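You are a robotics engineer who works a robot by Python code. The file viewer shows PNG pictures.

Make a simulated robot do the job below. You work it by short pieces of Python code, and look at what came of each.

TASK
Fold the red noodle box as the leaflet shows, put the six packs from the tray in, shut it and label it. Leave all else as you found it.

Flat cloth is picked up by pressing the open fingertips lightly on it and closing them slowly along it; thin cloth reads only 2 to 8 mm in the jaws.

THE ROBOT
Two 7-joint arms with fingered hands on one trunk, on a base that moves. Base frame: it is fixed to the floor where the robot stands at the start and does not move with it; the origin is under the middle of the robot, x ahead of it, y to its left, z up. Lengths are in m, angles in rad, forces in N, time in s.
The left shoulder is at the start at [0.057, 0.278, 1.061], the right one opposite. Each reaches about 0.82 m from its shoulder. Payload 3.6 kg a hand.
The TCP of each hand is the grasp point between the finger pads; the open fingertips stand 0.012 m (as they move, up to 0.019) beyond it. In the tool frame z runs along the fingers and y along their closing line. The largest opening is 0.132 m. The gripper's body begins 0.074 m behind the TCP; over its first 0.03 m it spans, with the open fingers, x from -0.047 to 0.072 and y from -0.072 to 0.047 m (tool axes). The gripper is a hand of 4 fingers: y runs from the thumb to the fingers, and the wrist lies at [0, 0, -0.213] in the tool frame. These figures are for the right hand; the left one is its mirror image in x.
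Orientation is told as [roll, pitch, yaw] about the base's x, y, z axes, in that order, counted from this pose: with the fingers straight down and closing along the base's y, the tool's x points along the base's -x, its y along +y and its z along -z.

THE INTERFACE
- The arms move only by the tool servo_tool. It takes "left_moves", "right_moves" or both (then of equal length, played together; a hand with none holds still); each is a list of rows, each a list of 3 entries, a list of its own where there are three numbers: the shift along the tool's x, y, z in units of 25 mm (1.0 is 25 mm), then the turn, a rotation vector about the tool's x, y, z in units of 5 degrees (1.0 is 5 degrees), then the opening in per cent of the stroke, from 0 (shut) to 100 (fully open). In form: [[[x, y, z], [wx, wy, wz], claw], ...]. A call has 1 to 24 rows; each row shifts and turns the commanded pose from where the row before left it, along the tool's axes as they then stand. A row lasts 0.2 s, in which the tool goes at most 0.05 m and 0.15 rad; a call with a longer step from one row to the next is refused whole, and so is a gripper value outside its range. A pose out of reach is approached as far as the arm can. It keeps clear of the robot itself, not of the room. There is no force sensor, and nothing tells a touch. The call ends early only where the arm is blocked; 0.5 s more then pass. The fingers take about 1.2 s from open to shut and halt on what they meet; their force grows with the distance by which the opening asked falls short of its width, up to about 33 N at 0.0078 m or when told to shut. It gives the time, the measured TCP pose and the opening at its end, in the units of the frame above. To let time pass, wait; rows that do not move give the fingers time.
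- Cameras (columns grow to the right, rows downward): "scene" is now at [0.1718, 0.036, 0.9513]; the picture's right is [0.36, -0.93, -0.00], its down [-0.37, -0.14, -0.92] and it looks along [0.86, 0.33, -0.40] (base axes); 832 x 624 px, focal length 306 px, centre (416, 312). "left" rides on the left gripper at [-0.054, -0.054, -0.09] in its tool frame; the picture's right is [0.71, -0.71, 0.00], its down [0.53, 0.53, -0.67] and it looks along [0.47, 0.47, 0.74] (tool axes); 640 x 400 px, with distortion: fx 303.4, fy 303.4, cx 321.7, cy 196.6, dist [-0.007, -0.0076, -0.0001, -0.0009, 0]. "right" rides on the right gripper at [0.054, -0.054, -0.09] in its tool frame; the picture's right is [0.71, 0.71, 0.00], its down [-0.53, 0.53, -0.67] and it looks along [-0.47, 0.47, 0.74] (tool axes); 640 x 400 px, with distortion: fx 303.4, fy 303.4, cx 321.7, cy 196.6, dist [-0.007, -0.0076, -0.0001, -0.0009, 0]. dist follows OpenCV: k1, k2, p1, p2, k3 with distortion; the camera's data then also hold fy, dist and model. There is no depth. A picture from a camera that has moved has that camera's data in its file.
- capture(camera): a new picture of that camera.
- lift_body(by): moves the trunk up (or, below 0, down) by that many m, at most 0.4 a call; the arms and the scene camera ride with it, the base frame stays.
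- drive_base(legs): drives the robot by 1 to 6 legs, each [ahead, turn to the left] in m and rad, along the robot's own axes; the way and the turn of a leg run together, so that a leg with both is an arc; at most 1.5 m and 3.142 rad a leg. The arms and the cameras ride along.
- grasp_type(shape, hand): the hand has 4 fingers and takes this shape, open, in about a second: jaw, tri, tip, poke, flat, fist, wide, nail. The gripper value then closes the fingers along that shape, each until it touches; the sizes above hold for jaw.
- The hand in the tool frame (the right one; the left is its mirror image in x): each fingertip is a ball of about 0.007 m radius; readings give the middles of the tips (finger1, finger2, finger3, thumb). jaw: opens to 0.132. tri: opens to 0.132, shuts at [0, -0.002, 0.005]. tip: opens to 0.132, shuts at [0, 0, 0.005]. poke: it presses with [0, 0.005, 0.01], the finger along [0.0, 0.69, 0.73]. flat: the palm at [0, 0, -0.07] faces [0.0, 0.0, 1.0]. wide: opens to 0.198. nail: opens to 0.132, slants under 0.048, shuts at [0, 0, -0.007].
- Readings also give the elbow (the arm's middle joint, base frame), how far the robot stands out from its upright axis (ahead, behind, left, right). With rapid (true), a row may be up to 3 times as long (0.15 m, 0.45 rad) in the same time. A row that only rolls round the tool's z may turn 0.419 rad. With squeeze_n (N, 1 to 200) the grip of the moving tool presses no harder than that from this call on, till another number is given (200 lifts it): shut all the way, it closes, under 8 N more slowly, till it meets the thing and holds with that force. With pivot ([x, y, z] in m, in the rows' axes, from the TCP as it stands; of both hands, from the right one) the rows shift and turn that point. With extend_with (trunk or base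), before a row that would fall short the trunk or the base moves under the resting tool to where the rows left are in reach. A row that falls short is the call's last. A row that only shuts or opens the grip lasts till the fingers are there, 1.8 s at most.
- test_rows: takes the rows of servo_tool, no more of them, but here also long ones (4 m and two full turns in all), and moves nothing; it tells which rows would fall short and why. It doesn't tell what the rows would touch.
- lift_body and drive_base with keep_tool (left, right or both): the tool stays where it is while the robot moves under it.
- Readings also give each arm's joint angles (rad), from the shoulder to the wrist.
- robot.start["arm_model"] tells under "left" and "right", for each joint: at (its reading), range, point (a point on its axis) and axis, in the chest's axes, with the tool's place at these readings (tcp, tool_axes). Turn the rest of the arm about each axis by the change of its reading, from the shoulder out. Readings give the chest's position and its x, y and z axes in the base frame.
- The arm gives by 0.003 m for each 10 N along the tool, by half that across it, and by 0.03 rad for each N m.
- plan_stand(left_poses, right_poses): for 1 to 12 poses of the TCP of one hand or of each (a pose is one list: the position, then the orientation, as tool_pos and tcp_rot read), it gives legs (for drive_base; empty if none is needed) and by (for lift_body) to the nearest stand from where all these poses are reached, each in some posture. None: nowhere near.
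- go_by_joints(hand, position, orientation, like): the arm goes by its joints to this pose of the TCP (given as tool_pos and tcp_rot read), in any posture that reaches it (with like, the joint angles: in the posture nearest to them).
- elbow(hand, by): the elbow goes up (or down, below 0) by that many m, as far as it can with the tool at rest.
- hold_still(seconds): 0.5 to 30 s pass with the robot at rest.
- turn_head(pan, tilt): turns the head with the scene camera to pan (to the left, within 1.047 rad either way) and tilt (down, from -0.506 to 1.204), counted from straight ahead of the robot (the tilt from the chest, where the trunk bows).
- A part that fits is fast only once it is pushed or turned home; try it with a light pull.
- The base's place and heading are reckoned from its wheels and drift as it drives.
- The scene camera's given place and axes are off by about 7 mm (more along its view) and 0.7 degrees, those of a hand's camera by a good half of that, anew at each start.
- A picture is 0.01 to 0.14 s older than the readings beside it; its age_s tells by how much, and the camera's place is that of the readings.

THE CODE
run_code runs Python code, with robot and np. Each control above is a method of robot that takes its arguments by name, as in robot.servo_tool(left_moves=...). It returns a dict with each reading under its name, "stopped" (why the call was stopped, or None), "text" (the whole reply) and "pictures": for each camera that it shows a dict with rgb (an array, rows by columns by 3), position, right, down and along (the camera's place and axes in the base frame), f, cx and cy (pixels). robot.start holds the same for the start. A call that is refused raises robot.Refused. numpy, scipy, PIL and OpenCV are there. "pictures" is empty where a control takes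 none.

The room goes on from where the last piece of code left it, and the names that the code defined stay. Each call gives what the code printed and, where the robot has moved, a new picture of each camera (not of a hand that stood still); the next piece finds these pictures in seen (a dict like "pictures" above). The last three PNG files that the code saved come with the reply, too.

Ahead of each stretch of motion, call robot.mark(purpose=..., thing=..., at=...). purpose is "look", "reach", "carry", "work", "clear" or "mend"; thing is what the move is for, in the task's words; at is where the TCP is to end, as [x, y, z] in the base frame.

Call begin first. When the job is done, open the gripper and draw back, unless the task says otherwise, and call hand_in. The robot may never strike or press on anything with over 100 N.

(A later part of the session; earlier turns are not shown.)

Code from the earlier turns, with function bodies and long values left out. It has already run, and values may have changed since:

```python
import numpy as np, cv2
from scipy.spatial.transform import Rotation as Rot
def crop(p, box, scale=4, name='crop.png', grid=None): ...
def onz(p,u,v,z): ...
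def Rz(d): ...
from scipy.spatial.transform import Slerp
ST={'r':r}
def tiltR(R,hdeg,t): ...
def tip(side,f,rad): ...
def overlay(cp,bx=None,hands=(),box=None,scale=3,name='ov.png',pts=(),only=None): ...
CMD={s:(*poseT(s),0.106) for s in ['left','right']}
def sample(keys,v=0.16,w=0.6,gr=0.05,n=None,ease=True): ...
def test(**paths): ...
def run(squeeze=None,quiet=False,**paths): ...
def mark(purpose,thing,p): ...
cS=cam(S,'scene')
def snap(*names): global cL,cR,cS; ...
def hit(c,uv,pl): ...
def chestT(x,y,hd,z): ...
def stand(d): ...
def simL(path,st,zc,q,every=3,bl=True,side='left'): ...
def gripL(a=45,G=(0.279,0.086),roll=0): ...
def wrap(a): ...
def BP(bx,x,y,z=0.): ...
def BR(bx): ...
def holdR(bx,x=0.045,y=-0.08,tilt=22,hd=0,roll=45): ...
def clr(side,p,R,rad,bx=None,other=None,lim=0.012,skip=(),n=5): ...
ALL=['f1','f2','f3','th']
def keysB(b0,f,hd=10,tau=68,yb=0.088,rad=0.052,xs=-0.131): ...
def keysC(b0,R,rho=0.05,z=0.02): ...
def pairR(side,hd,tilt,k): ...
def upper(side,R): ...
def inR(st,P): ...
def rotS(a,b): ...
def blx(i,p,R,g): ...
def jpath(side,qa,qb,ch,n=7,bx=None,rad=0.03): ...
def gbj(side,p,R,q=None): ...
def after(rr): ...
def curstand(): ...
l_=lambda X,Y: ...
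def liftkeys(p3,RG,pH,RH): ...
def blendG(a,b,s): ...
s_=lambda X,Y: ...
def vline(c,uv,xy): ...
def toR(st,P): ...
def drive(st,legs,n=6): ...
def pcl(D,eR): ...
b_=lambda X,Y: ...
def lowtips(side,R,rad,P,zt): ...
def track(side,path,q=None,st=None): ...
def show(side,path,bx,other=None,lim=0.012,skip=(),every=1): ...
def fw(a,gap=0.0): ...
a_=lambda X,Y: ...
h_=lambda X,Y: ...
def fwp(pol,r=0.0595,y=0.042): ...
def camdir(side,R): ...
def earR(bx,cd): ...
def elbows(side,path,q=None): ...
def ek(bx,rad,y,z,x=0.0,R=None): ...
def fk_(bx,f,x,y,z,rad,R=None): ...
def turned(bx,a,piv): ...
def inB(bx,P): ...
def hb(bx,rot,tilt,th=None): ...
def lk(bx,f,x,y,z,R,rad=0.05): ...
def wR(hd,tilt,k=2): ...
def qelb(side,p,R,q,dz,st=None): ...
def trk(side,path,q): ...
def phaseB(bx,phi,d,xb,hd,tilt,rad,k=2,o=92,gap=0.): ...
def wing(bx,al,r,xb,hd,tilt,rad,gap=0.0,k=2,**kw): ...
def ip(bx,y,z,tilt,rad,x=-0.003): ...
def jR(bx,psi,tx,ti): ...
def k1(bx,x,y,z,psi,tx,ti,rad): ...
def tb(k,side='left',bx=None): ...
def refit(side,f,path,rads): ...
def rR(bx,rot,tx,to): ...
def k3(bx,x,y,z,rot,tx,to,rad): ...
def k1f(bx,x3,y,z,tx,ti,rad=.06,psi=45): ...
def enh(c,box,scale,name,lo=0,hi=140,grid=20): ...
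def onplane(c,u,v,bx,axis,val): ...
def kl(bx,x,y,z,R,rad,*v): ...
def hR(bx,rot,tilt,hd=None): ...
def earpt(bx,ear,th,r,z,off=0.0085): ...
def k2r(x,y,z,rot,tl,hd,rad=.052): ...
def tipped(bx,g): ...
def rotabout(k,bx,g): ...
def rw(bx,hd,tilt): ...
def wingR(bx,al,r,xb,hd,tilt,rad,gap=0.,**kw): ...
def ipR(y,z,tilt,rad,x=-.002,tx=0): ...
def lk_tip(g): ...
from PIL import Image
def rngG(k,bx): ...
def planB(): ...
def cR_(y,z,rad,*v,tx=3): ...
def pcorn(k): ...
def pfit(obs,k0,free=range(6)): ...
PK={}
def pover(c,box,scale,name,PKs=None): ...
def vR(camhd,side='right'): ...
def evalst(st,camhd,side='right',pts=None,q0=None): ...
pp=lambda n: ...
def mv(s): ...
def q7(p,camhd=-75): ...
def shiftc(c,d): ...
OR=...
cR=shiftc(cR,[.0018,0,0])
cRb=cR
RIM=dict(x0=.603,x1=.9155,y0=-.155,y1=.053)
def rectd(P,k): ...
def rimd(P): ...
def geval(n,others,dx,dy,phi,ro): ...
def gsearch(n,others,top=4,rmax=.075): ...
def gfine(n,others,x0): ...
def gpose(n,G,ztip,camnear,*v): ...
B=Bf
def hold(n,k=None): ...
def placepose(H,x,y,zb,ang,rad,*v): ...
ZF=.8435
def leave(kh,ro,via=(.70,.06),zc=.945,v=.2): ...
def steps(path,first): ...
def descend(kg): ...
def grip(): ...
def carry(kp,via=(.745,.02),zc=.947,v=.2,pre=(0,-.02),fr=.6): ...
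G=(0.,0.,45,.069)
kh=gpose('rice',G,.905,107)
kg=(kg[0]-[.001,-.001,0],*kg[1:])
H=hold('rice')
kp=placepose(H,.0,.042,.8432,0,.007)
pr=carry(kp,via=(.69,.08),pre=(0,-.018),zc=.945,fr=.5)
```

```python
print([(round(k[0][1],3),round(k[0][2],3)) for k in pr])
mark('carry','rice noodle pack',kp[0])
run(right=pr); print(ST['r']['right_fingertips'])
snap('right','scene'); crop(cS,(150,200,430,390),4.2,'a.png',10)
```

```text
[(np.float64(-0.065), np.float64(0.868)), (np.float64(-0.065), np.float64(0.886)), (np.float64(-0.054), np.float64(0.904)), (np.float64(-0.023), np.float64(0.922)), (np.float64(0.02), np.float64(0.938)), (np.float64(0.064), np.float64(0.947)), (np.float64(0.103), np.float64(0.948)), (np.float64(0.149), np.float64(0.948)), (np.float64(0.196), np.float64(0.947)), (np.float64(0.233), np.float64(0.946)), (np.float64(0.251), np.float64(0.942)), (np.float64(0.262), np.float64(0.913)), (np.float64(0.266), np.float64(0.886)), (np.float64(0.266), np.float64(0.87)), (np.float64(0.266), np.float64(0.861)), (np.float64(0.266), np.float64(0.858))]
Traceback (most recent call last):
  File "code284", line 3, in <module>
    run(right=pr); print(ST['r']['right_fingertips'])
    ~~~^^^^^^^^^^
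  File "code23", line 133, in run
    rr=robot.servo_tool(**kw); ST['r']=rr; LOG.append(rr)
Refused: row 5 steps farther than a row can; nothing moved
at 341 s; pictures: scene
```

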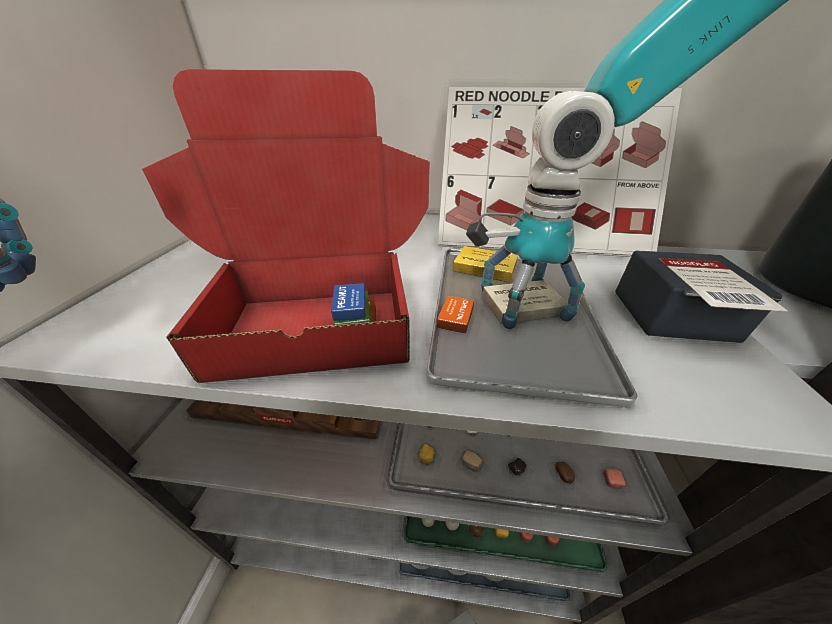

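```python
pr=carry(kp,via=(.69,.08),pre=(0,-.018),zc=.945,fr=.5,v=.17)
mark('carry','rice noodle pack',kp[0])
run(right=pr); print(ST['r']['right_fingertips'])
snap('right','scene'); crop(cS,(150,200,430,390),4.2,'a.png',10)
```

```text
right p [0.665 0.265 0.856] dev mm [ 0.3 -1.  -1.3] rot dev deg [-0.01 -0.13 -0.07] open 0.0972 elbow [0.628 0.007 1.193] q [ 1.5   0.13 -1.81  0.84 -1.3   1.1  -1.09]
[[0.0536, -0.0002, 0.0064], [0.0, 0.0552, 0.0062], [-0.0552, 0.0001, 0.0066], [0.0004, -0.0571, 0.0045]]
at 345 s; pictures: scene, right, a.png
```

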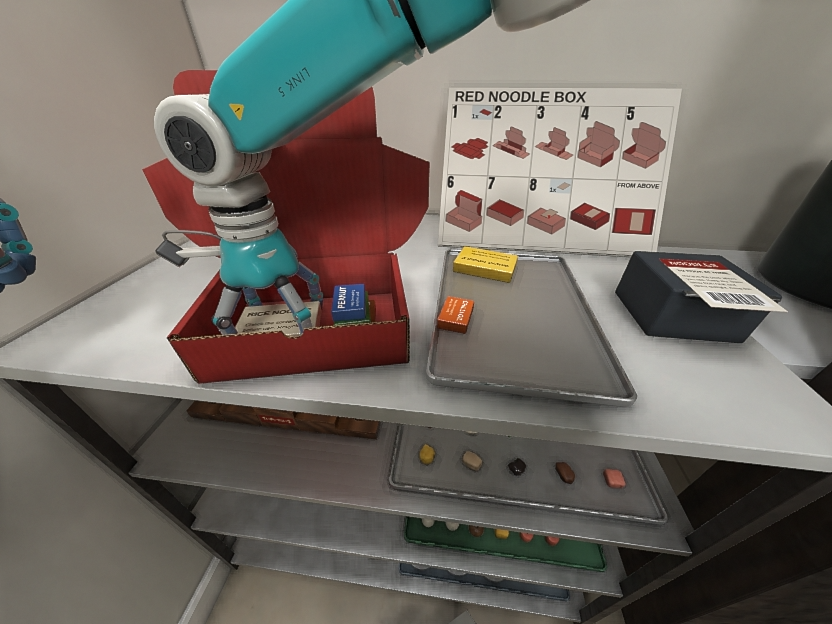

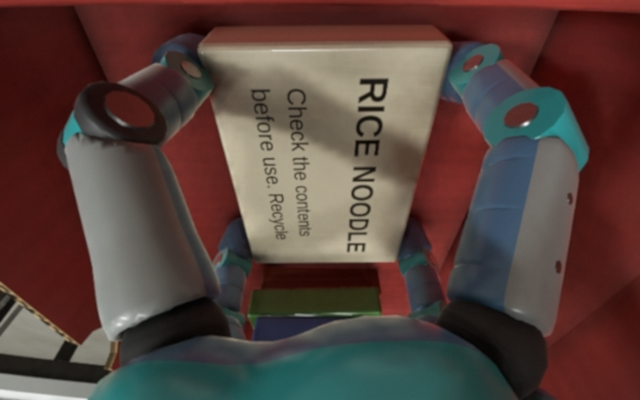

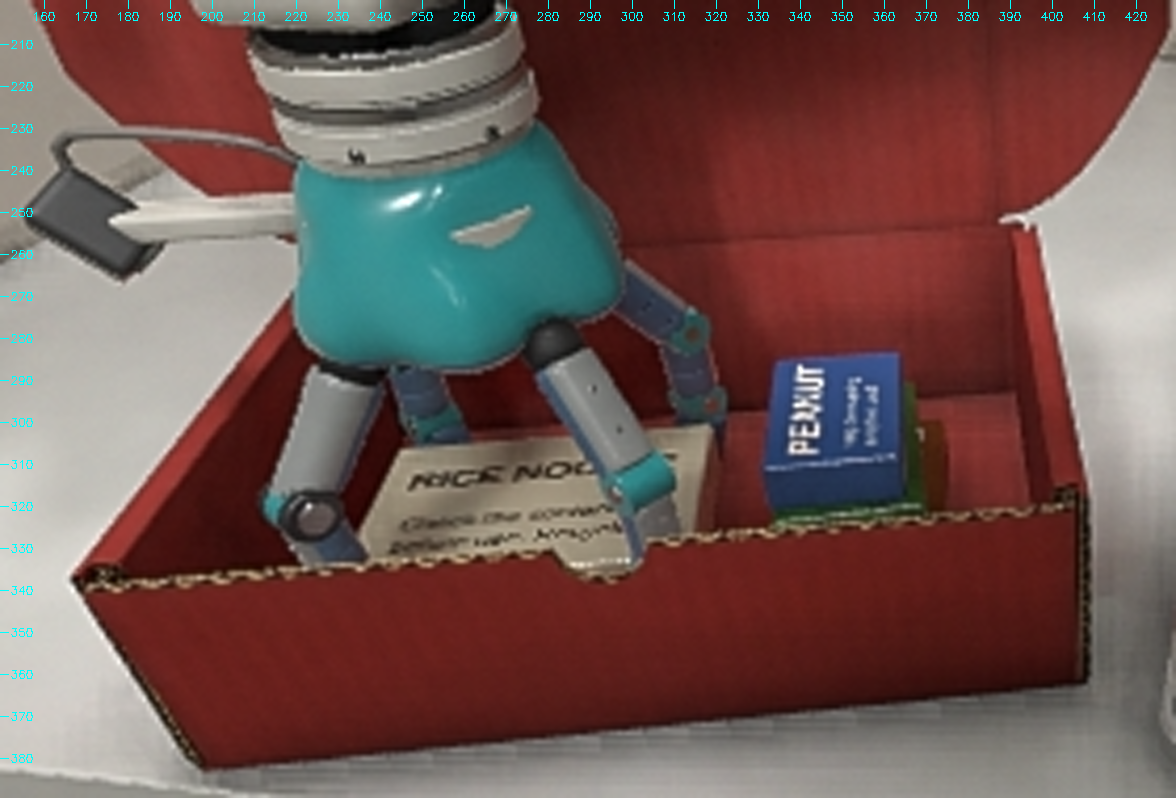

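```python
RIM.update(x1=.9165,y1=.057); PK['wheat'][5]=.02
def gtilt(n,G,ztip,camnear,hd,t):
    "tips on the side of heading hd (pack axes) stand higher"
    p,R,g=gpose(n,G,ztip,camnear); R=tiltR(R,PK[n][2]+hd,t); return (p-[0,0,.005]-R@[0,0,.005],R,g)
G=(0.,0.,45,.0665)
kg=gtilt('wheat',G,.857,75,45,4.5); print(np.array([kg[0]+kg[1]@tip('right',f,kg[2]) for f in ALL]).round(4))
kh=(kg[0]+[0,0,.045],kg[1],kg[2])
k0=CMD['right']; Rm=Slerp([0,1],Rot.from_matrix([k0[1],kh[1]])); ro=.0665
pr=[(k0[0],k0[1],ro)]+sample([(k0[0],k0[1],ro),(k0[0]+[0,0,.035],k0[1],ro,.12),(np.array([*(k0[0][:2]+[0,-.015]),.942]),k0[1],ro,.17),(np.array([.70,.07,.945]),Rm(.3).as_matrix(),ro,.17),(np.array([.79,-.015,.93]),Rm(.7).as_matrix(),ro,.17),(*kh,.17)])
print(len(pr)); show('right',pr[1:],B,lim=.02,skip=('packs','table','base','tray')); track('right',pr)
```

```text
[[ 0.929  0.018  0.862]
 [ 0.904 -0.073  0.857]
 [ 0.814 -0.048  0.852]
 [ 0.839  0.043  0.857]]
17
  0 [0.665 0.266 0.868] tht/iL:10 f1t/ebL:14 tht/efL:14 thp/sL:15 tht/oL:17
  1 [0.665 0.266 0.89 ] tht/iL:11 tht/sL:12 tht/efL:14 f1t/ebL:14 tht/oL:17
  6 [0.68  0.145 0.945] f3t/sR:19 f3t/iR:19 f3t/oR:20
  9 [0.713 0.045 0.944] tht/oR:20 tht/sR:20
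  10 [0.737 0.015 0.94 ] f1m/dR:19
  11 [ 0.765 -0.007  0.935] cam/dR:13
  12 [ 0.794 -0.015  0.929] cam/dR:-2
  15 [ 0.871 -0.015  0.907] f1t/leaflet:17
right rows 17 elbow y -0.249..0.007 z min 1.19 margin 0.53 (joint 2 row 0) err 0.0001 q end [ 1.51  1.01 -1.95  1.37 -1.31  0.91 -0.95] max dq 0.16
at 345 s; pictures: none, as the robot has not moved
```

```python
pr=[(k0[0],k0[1],ro)]+sample([(k0[0],k0[1],ro),(k0[0]+[0,0,.035],k0[1],ro,.12),(np.array([*(k0[0][:2]+[0,-.015]),.942]),k0[1],ro,.17),(np.array([.695,.06,.945]),Rm(.25).as_matrix(),ro,.17),(np.array([.785,-.045,.93]),Rm(.6).as_matrix(),ro,.17),(*kh,.15)])
show('right',pr[3:],B,lim=.02,skip=('packs','table','base','tray'))
mark('clear','rice noodle pack',pr[0][0]); run(right=pr[:1],quiet=True); print(ST['r']['right_fingertips'])
mark('reach','wheat noodle pack',kh[0]); run(right=pr[1:])
snap('right','scene'); cRw=cR
pover(cR,(0,0,640,400),2,'a.png',{n:PK[n] for n in ['wheat']})
```

```text
0 [0.665 0.26  0.924] tht/sL:19 tht/iL:19
  4 [0.675 0.157 0.945] f2t/sR:20 f2t/iR:20
  7 [0.697 0.053 0.945] tht/sR:20 tht/iR:20
  15 [ 0.871 -0.015  0.907] f1t/leaflet:17
[[0.0659, -0.0002, 0.0056], [0.0, 0.0665, 0.0067], [-0.0656, -0.0006, 0.0053], [0.0005, -0.0668, 0.0043]]
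right p [ 0.872 -0.016  0.907] dev mm [ 0.9 -0.6  0.5] rot dev deg [-0.24 -0.04  0.27] open 0.1196 elbow [ 0.72  -0.224  1.282] q [ 1.53  1.   -1.99  1.37 -1.28  0.89 -0.96]
at 350 s; pictures: scene, right, a.png
```

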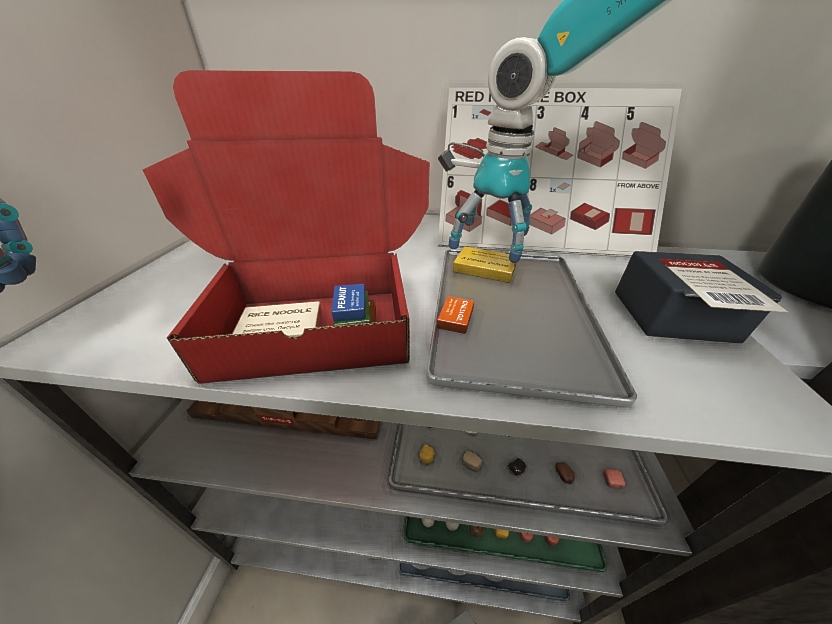

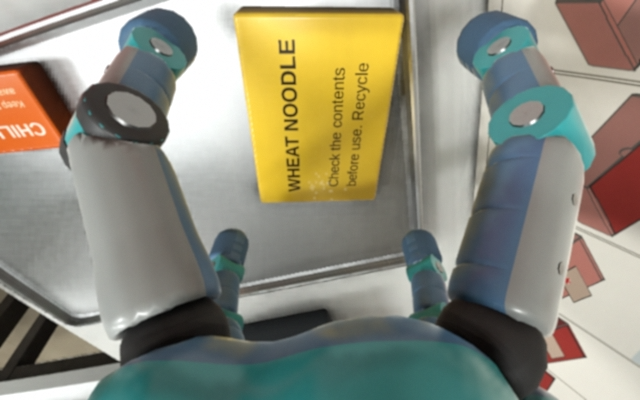

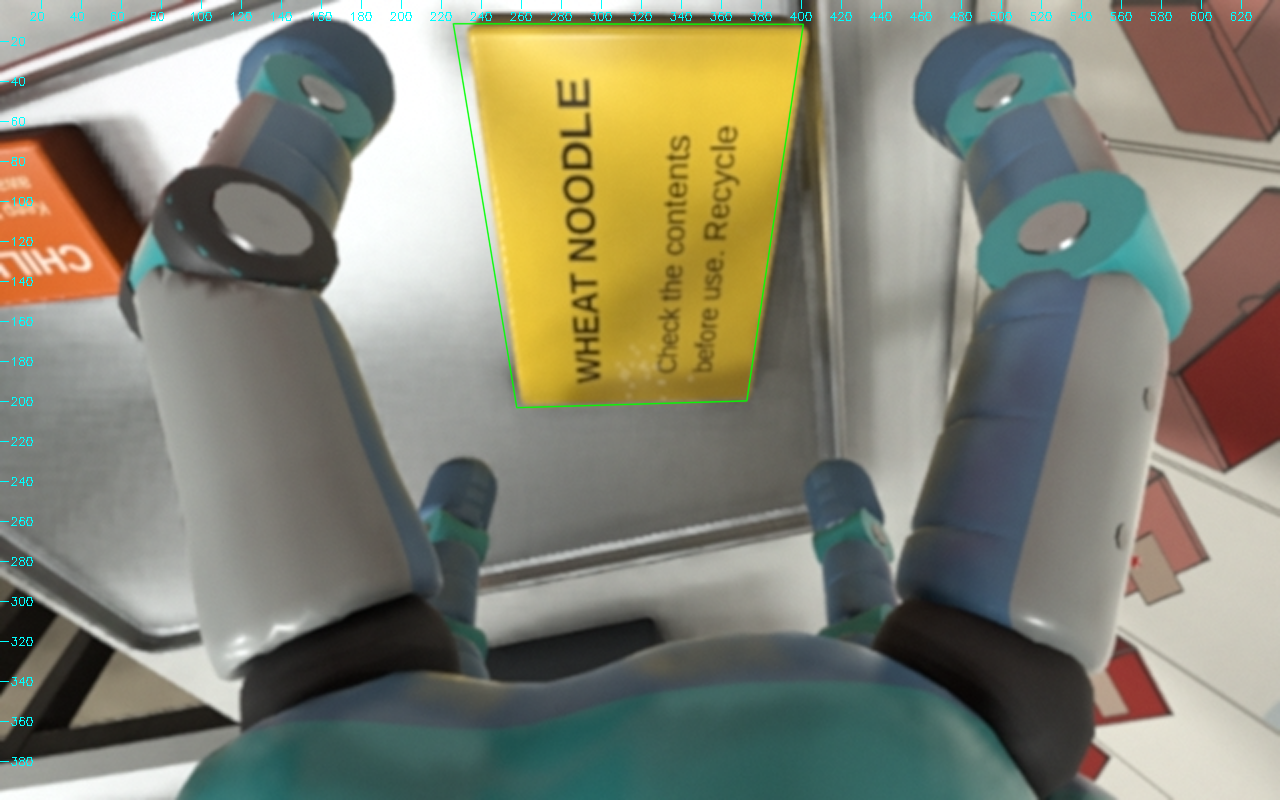

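```python
ow=dict(NL=(233.5,13),FL=(403.5,13.5),FR=(374.5,199.5),NR=(260,202))
k=pfit([(cR,ow)],PK['wheat'],[0,1,2,5]); k2=pfit([(cR,ow),(cRb,OR['wheat'])],list(PK['wheat'])+[ZF],range(7))
for uv in [(413,15),(428,15),(411,150),(421,150)]: print(uv,onz(cR,*uv,.853).round(4))
crop(cR,(350,0,480,260),4.5,'a.png',10)
```

```text
[  0.873  -0.017 -15.543   0.1     0.07    0.018] rms 0.55
[  0.872  -0.015 -15.695   0.099   0.069   0.018   0.846] rms 1.14
(413, 15) [0.926 0.019 0.853]
(428, 15) [0.932 0.017 0.853]
(411, 150) [ 0.92  -0.051  0.853]
(421, 150) [ 0.926 -0.052  0.853]
at 350 s; pictures: a.png
```

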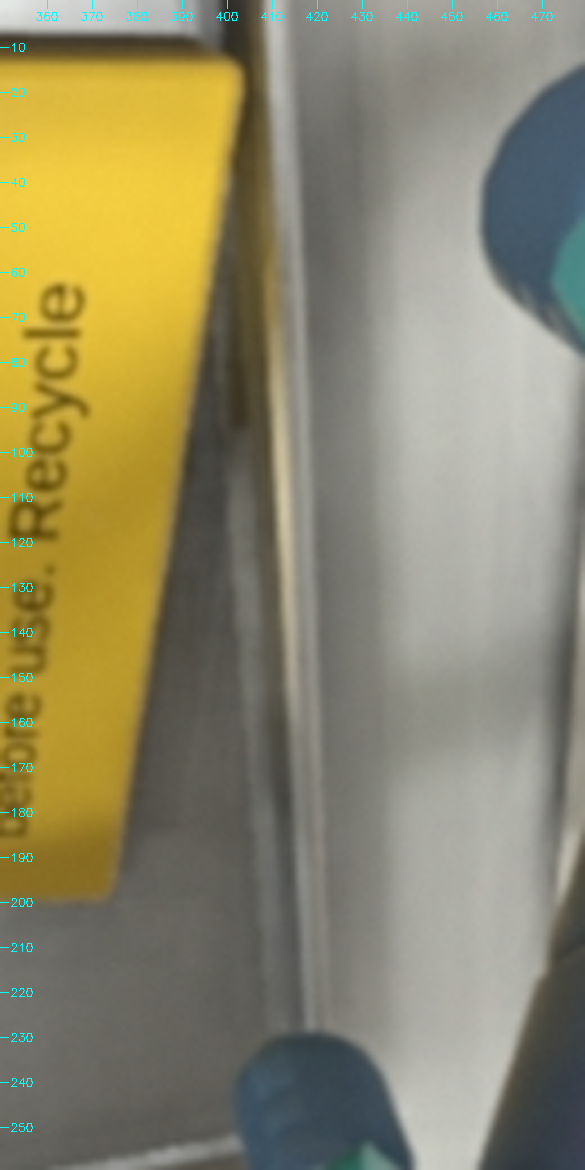

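```python
PK['wheat'][:3]=[.8728,-.016,-15.6]; PK['wheat'][5]=.019
kg=gtilt('wheat',G,.8562,75,45,4.5)
mark('reach','wheat noodle pack',kg[0])
run(right=[(a,b,kg[2]) for a,b,c in descend(kg)]); print(ST['r']['right_fingertips']); grip()
snap('right','scene'); pover(cR,(0,0,640,400),2,'a.png',{'p':PK['wheat']})
pover(cS,(420,200,580,320),7,'b.png',{'p':PK['wheat']})
```

```text
right p [ 0.874 -0.015  0.863] dev mm [1.5 1.5 1.3] rot dev deg [-0.27  0.01  0.04] open 0.1195 elbow [ 0.725 -0.215  1.249] q [ 1.44  0.93 -1.98  1.28 -1.3   0.83 -0.97]
[[0.0659, -0.0002, 0.0056], [0.0, 0.0665, 0.0067], [-0.0656, -0.0006, 0.0053], [0.0005, -0.0668, 0.0043]]
right p [ 0.874 -0.014  0.862] dev mm [1.8 1.8 1.2] rot dev deg [-0.19 -0.14  0.09] open 0.1033 elbow [ 0.724 -0.216  1.25 ] q [ 1.44  0.93 -1.98  1.28 -1.3   0.83 -0.97]
[[0.0583, 0.0004, 0.005], [0.0, 0.0563, 0.0052], [-0.0566, -0.0003, 0.0057], [0.0003, -0.0585, 0.0049]]
at 353 s; pictures: scene, right, a.png, b.png
```

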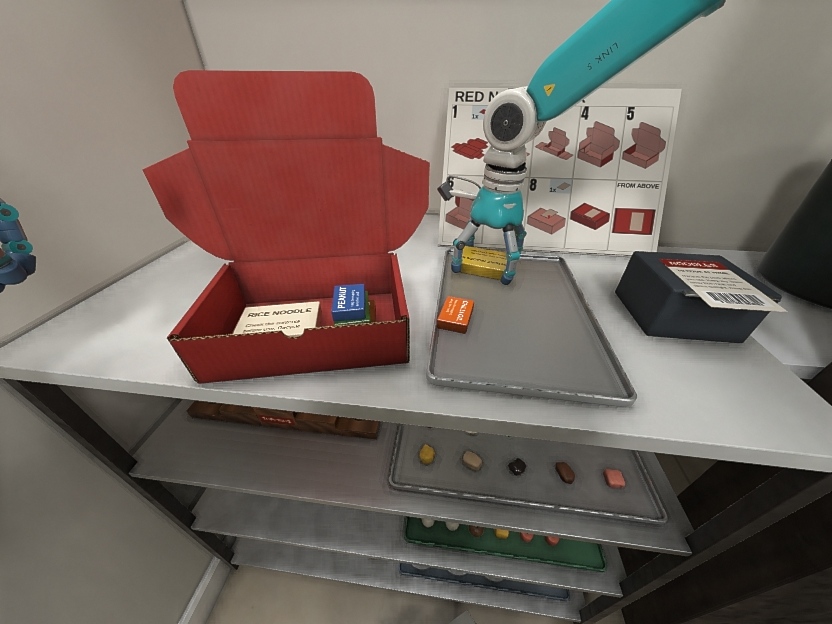

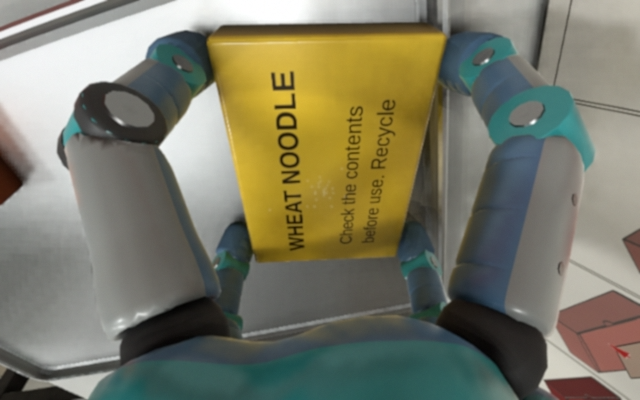

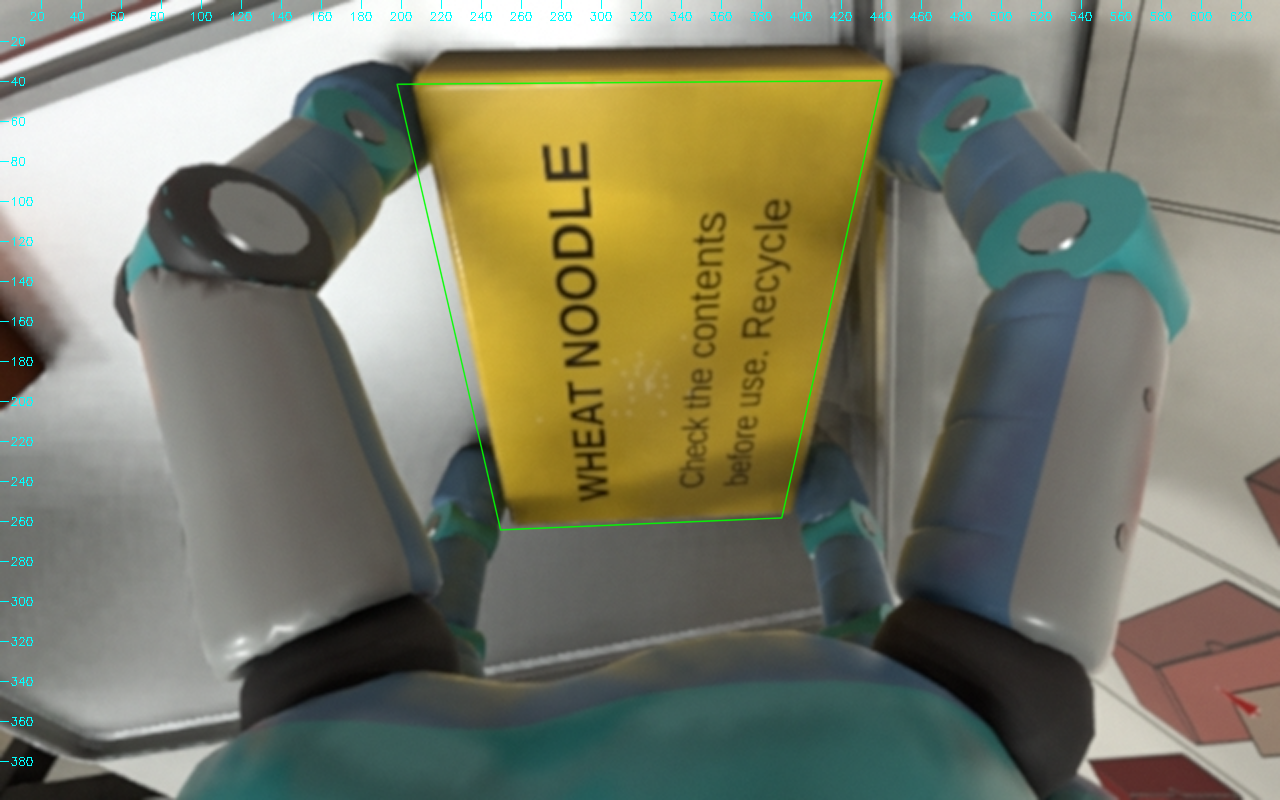

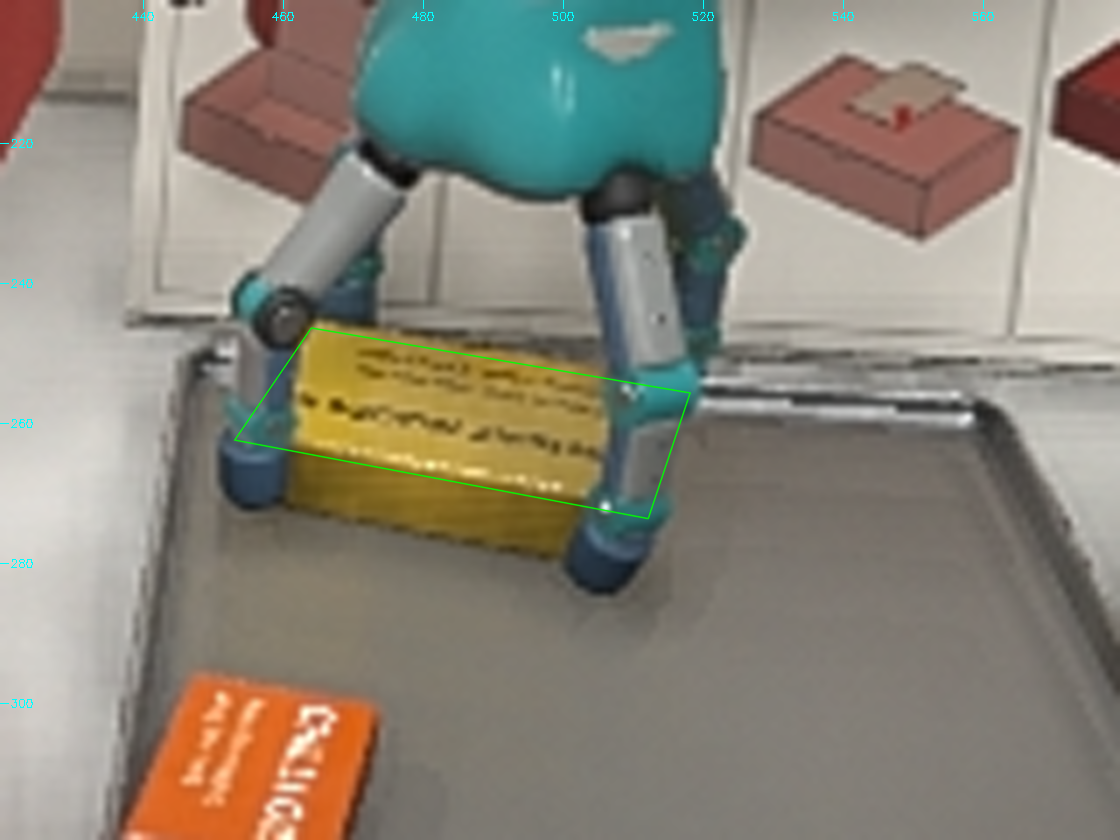

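```python
PK['wheat'][:3]=[.8747,-.0148,-15.6]
H=hold('wheat'); Rw_=Rz(B['yaw']-PK['wheat'][2])@CMD['right'][1]; P=BP(B,0,.0415,0); P[2]=.8622
kp=(P-Rw_@H[0],Rw_,.007)
k0=CMD['right']; Rm=Slerp([0,1],Rot.from_matrix([k0[1],kp[1]]))
pr=sample([k0,(k0[0]+[-.003,0,.03],k0[1],.007,.08),(np.array([.785,-.045,.93]),Rm(.4).as_matrix(),.007,.15),(np.array([.695,.06,.95]),Rm(.75).as_matrix(),.007,.16),(np.array([*(kp[0][:2]+[0,-.018]),.95]),kp[1],.007,.17),(kp[0]+[0,0,.03],kp[1],.007,.13),(*kp,.06)])
print(len(pr)); show('right',[(a,b,.0665) for a,b,c in pr[2:]],B,other=('left',*CMD['left']),lim=.012,skip=('packs','table','base','tray')); track('right',pr)
mark('carry','wheat noodle pack',kp[0])
run(right=pr); print(ST['r']['right_fingertips'])
snap('right','scene'); crop(cS,(150,200,430,390),4.2,'a.png',10)
```

```text
21
right rows 21 elbow y -0.277..-0.009 z min 1.23 margin 0.49 (joint 3 row 6) err 0.0001 q end [ 1.57  0.23 -1.84  1.06 -1.35  1.   -0.95] max dq 0.18
right p [0.665 0.263 0.881] dev mm [1.9 0.1 0.1] rot dev deg [ 0.08  0.09 -0.01] open 0.0975 elbow [ 0.645 -0.014  1.225] q [ 1.56  0.24 -1.82  1.06 -1.37  1.01 -0.96]
[[0.0553, 0.0001, 0.0064], [0.0004, 0.0545, 0.0062], [-0.0548, -0.0003, 0.0048], [-0.0003, -0.0559, 0.0048]]
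at 357 s; pictures: scene, right, a.png
```

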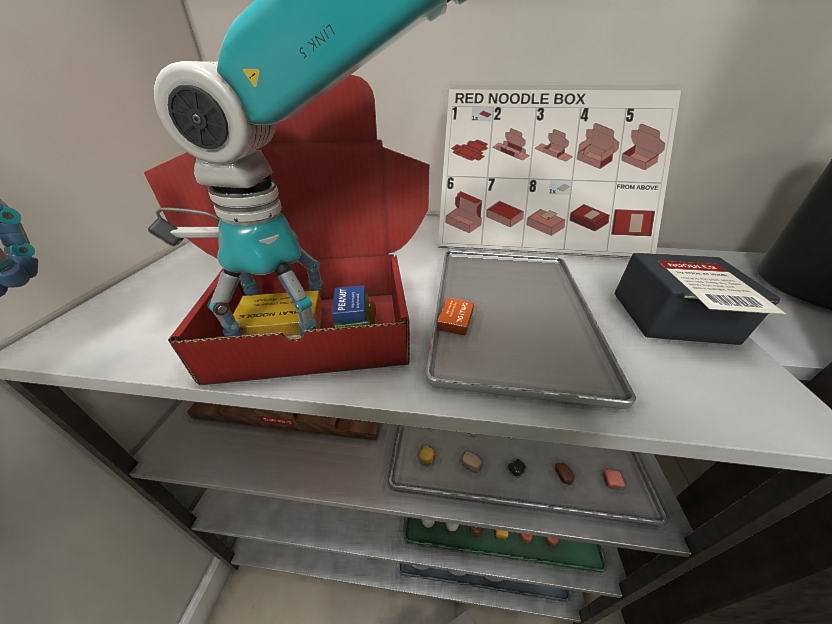

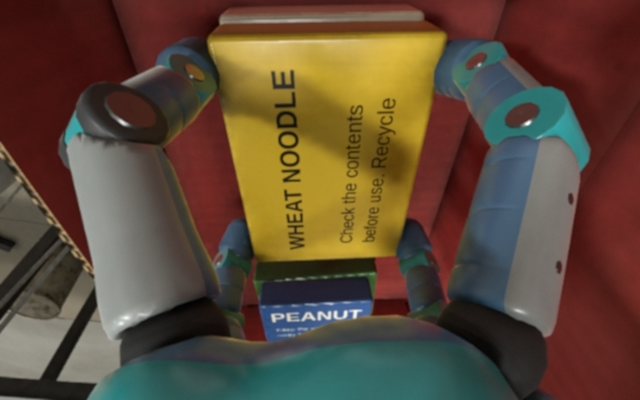

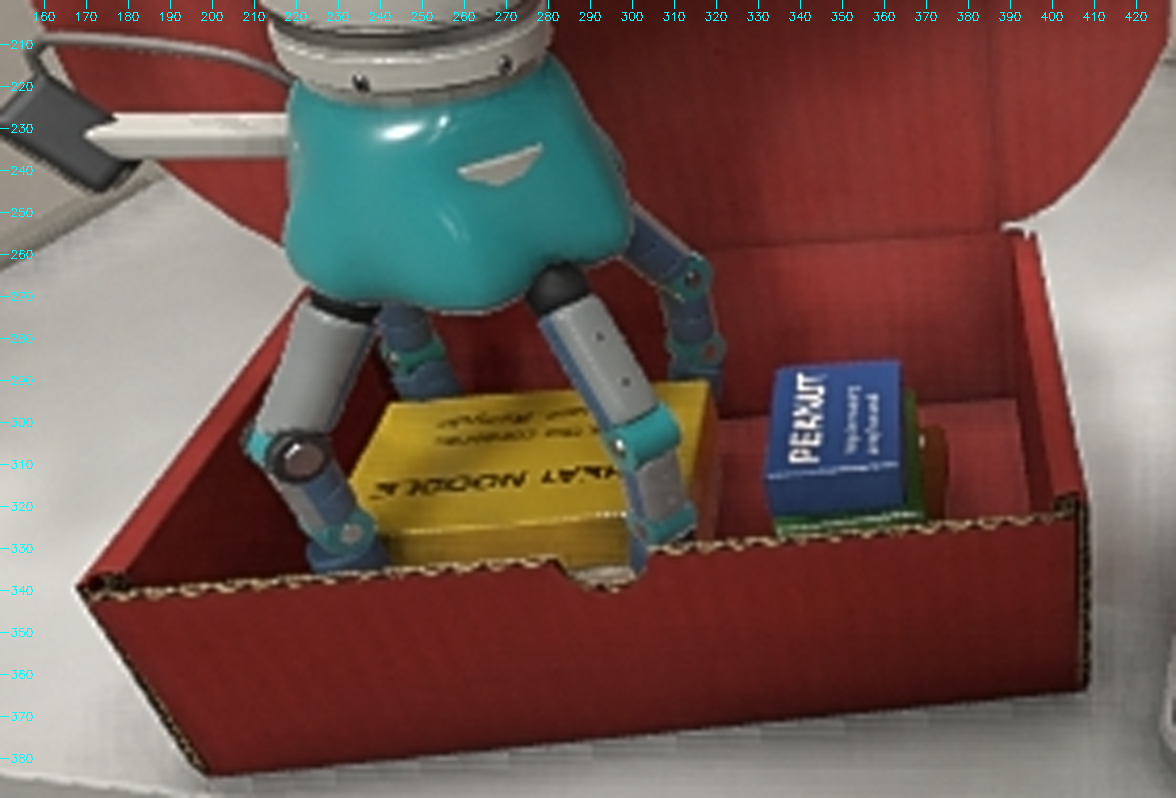

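```python
G=(0.,-.038,45,.060)
kh=gpose('chilli',G,.90,79)
k0=CMD['right']; Rm=Slerp([0,1],Rot.from_matrix([k0[1],kh[1]])); ro=.0665
pr=[(k0[0],k0[1],ro)]+sample([(k0[0],k0[1],ro),(k0[0]+[0,0,.03],k0[1],ro,.12),(np.array([*(k0[0][:2]+[0,-.02]),.942]),k0[1],ro,.17),(np.array([.69,.07,.943]),Rm(.6).as_matrix(),ro,.17),(*kh,.15)])
pr=steps(pr,6); show('right',pr[1:],B,lim=.014,skip=('packs','table','base','tray'))
mark('clear','wheat noodle pack',pr[0][0]); run(right=pr[:1],quiet=True); print(ST['r']['right_fingertips'])
mark('reach','chilli oil pack',kh[0]); run(right=pr[1:])
snap('right','scene')
pover(cR,(0,0,640,400),2,'a.png',{n:PK[n] for n in ['chilli']})
pover(cS,(400,240,560,360),7,'b.png',{'p':PK['chilli']})
```

```text
0 [0.663 0.263 0.892] tht/iL:13 f1t/sL:14
  1 [0.663 0.263 0.914] tht/sL:14 tht/iL:14
[[0.0659, 0.0003, 0.0058], [0.0, 0.0664, 0.006], [-0.0679, 0.0001, 0.0048], [0.0002, -0.068, 0.0047]]
right p [ 0.712 -0.005  0.903] dev mm [ 0.9 -0.5 -1.6] rot dev deg [-0.12 -0.22  0.06] open 0.1035 elbow [ 0.718 -0.221  1.311] q [ 1.66  1.01 -2.09  1.93 -1.56  0.83 -0.42]
at 361 s; pictures: scene, right, a.png, b.png
```

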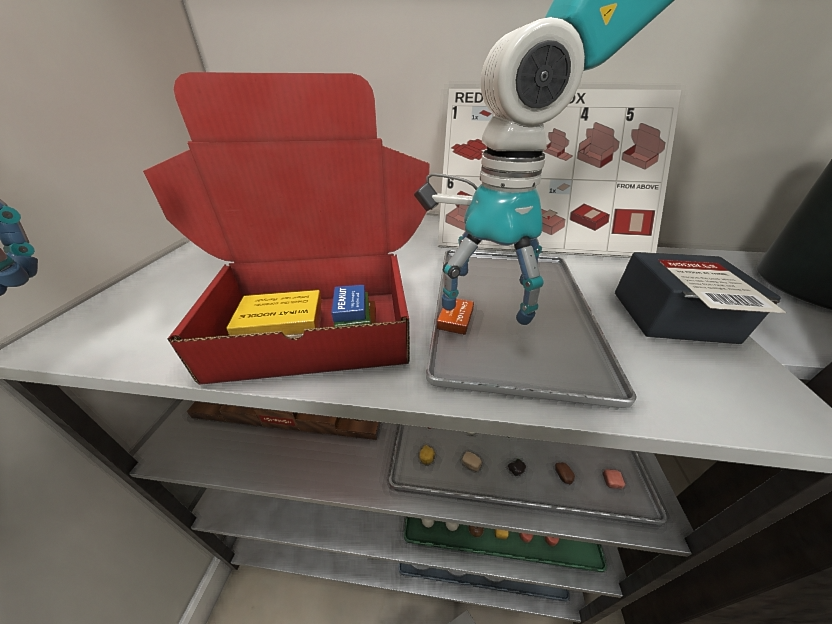

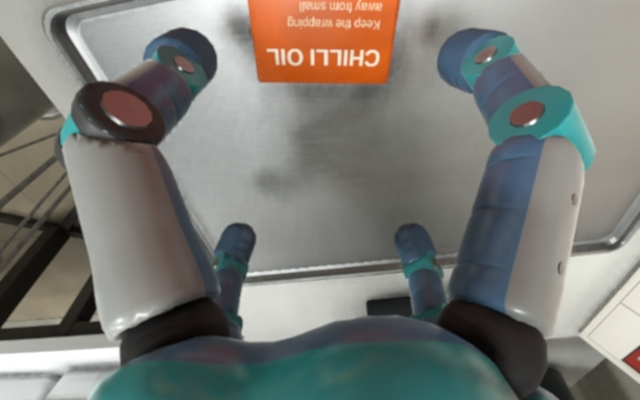

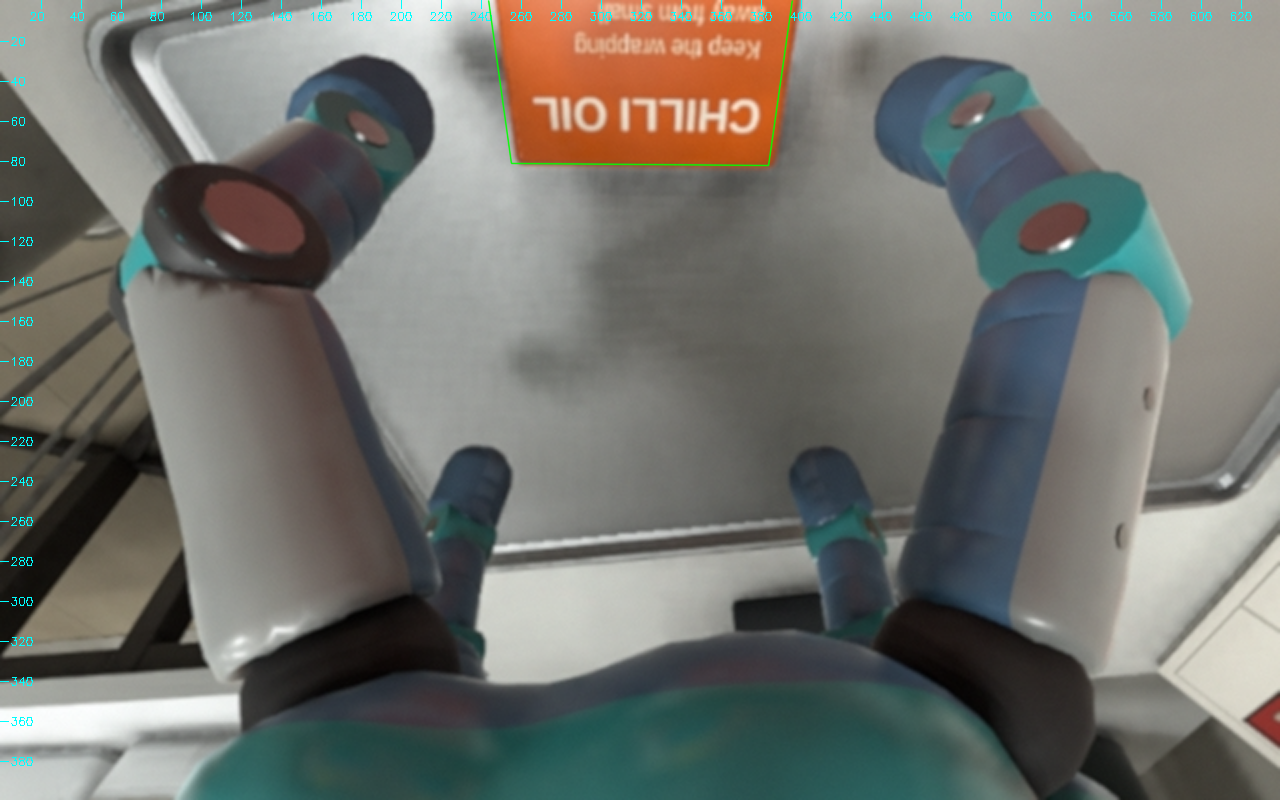

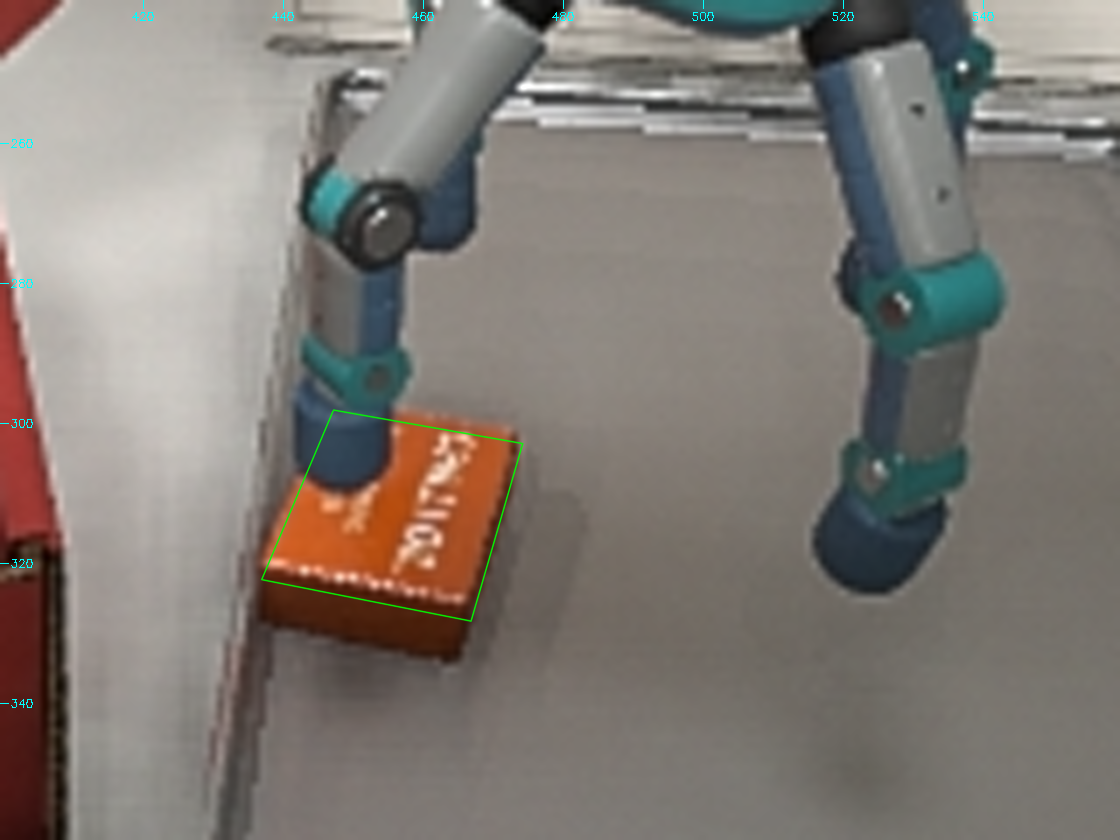

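```python
PK['chilli'][:2]=[.7195,.033]
kg=gpose('chilli',G,.8512,79); kg=(kg[0]-[.0012,0,0],*kg[1:])
mark('reach','chilli oil pack',kg[0])
run(right=[(a,b,kg[2]) for a,b,c in descend(kg)]); print(ST['r']['right_fingertips']); grip()
snap('right','scene'); pover(cR,(0,0,640,400),2,'a.png',{'p':PK['chilli']})
pover(cS,(400,240,560,360),7,'b.png',{'p':PK['chilli']})
```

```text
right p [ 0.713 -0.005  0.857] dev mm [ 1.6 -0.9  1. ] rot dev deg [ 0.   -0.21  0.06] open 0.1035 elbow [ 0.723 -0.206  1.277] q [ 1.55  0.94 -2.1   1.85 -1.64  0.77 -0.39]
[[0.061, -0.0005, 0.0059], [-0.0006, 0.0597, 0.0049], [-0.0596, 0.0003, 0.0052], [0.0003, -0.0589, 0.0055]]
right p [ 0.712 -0.004  0.858] dev mm [0.3 0.2 1.9] rot dev deg [-0.19 -0.13  0.06] open 0.0817 elbow [ 0.723 -0.206  1.277] q [ 1.55  0.94 -2.1   1.85 -1.63  0.78 -0.4 ]
[[0.0503, 0.0006, 0.0053], [-0.0002, 0.0413, 0.0048], [-0.0424, 0.0003, 0.0041], [0.0001, -0.053, 0.0058]]
at 365 s; pictures: scene, right, a.png, b.png
```

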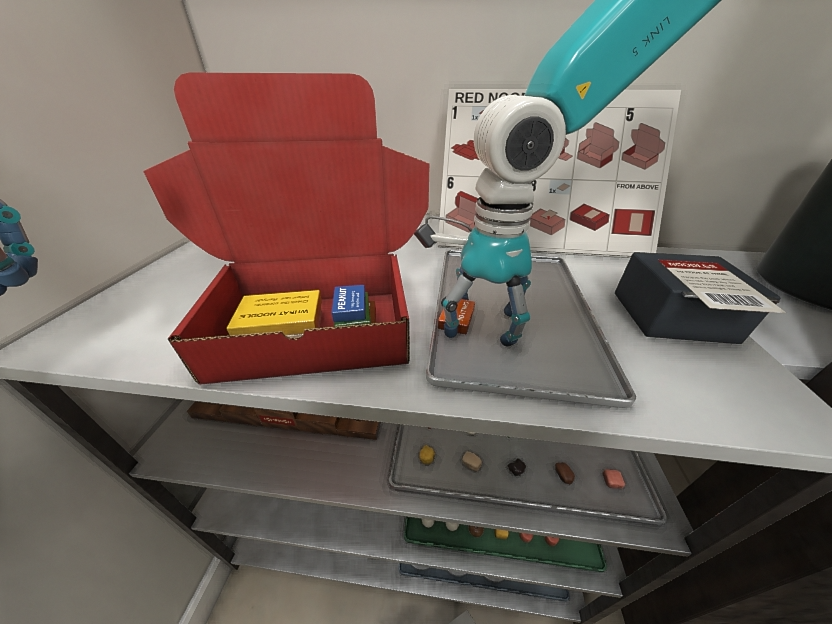

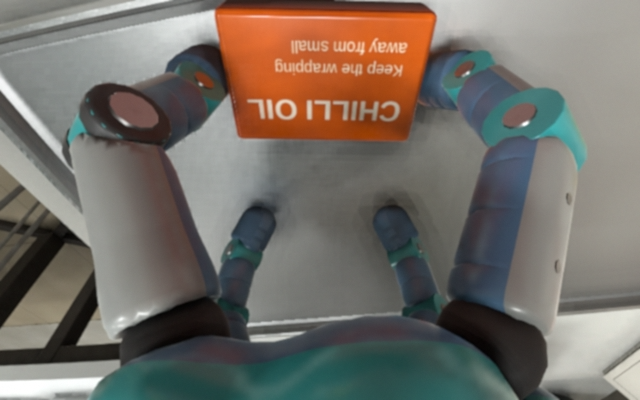

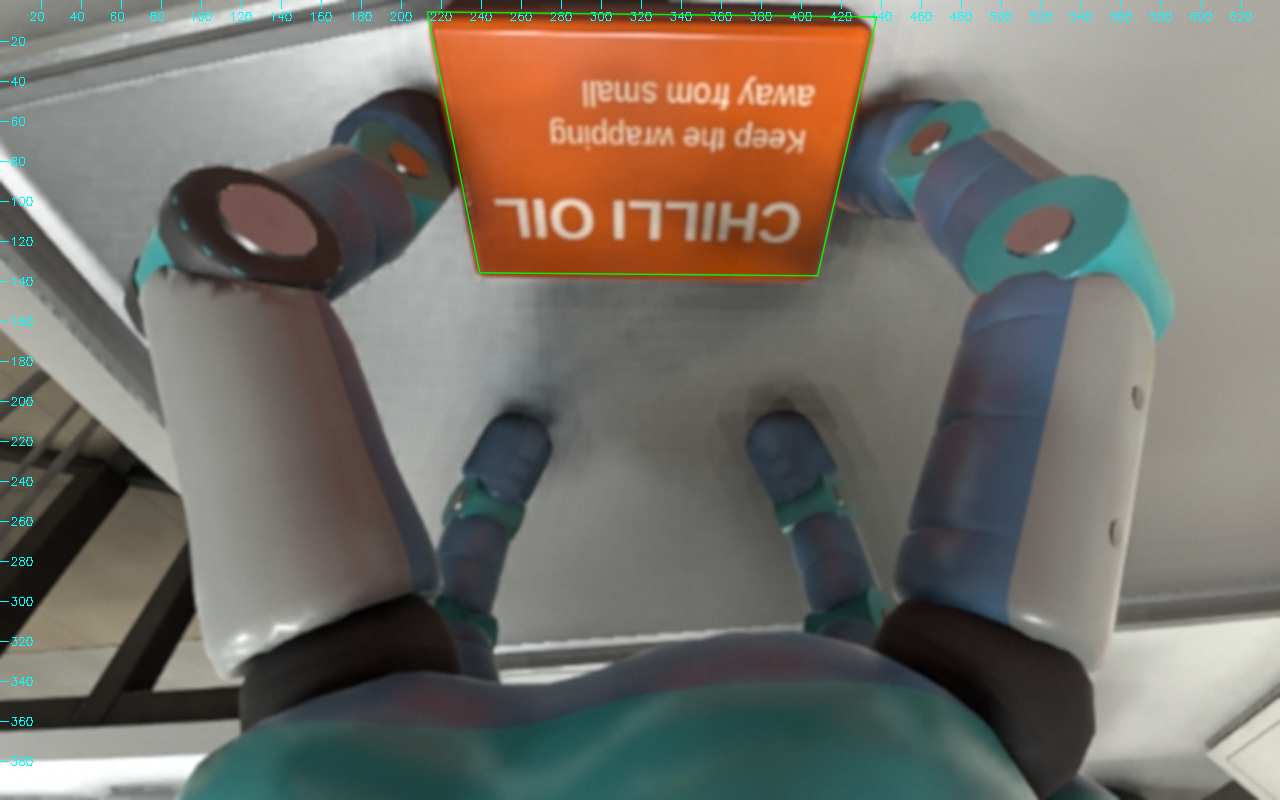

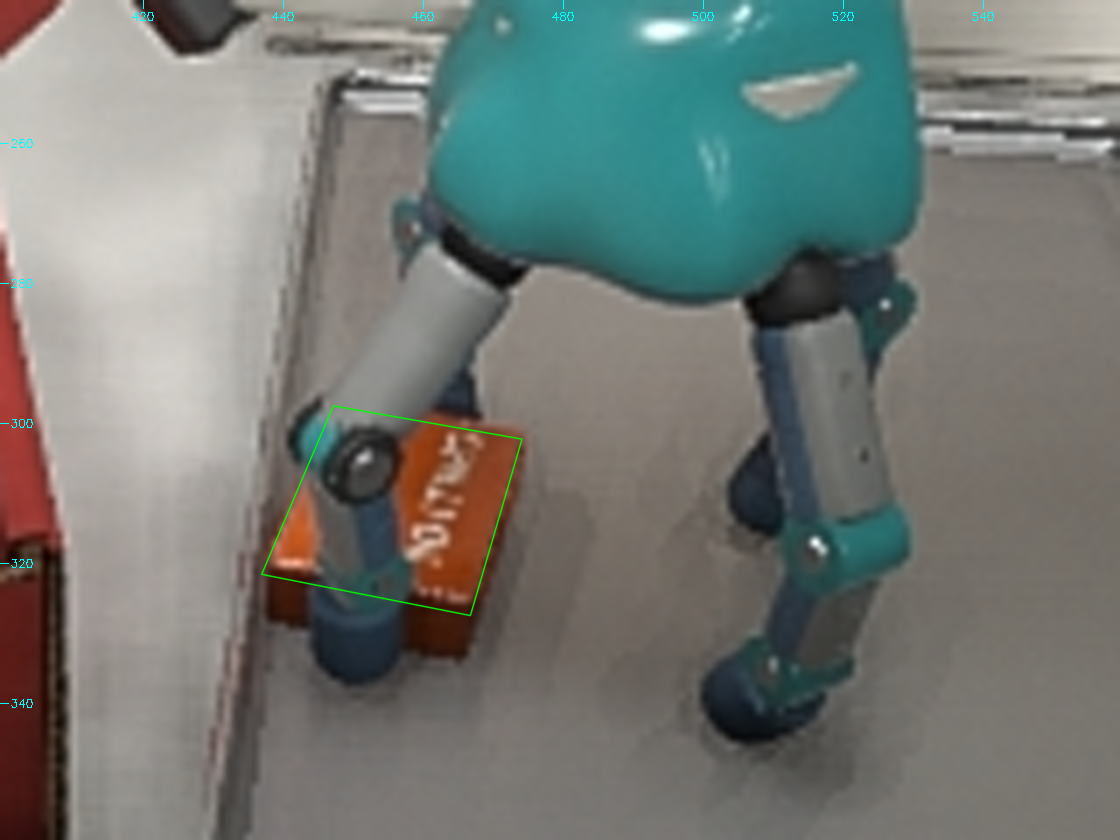

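```python
PK['chilli'][:2]=[.7187,.032]
H=hold('chilli'); kp=placepose(H,.0,.055,.8812,0,.007)
k0=CMD['right']; mark('carry','chilli oil pack',kp[0])
run(right=sample([k0,(k0[0]+[0,0,.025],k0[1],.007,.045)])); print(ST['r']['right_fingertips'])
snap('right'); Image.fromarray(cR['rgb']).save('a.png')
```

```text
right p [ 0.712 -0.006  0.881] dev mm [ 0.7 -2.  -0.3] rot dev deg [-0.03 -0.16  0.06] open 0.0719 elbow [ 0.717 -0.213  1.301] q [ 1.61  0.97 -2.1   1.89 -1.59  0.79 -0.41]
[[0.0503, 0.0006, 0.0053], [0.0001, 0.0256, 0.0049], [-0.027, -0.0004, 0.0048], [0.0001, -0.053, 0.0058]]
at 366 s; pictures: scene, right, a.png
```

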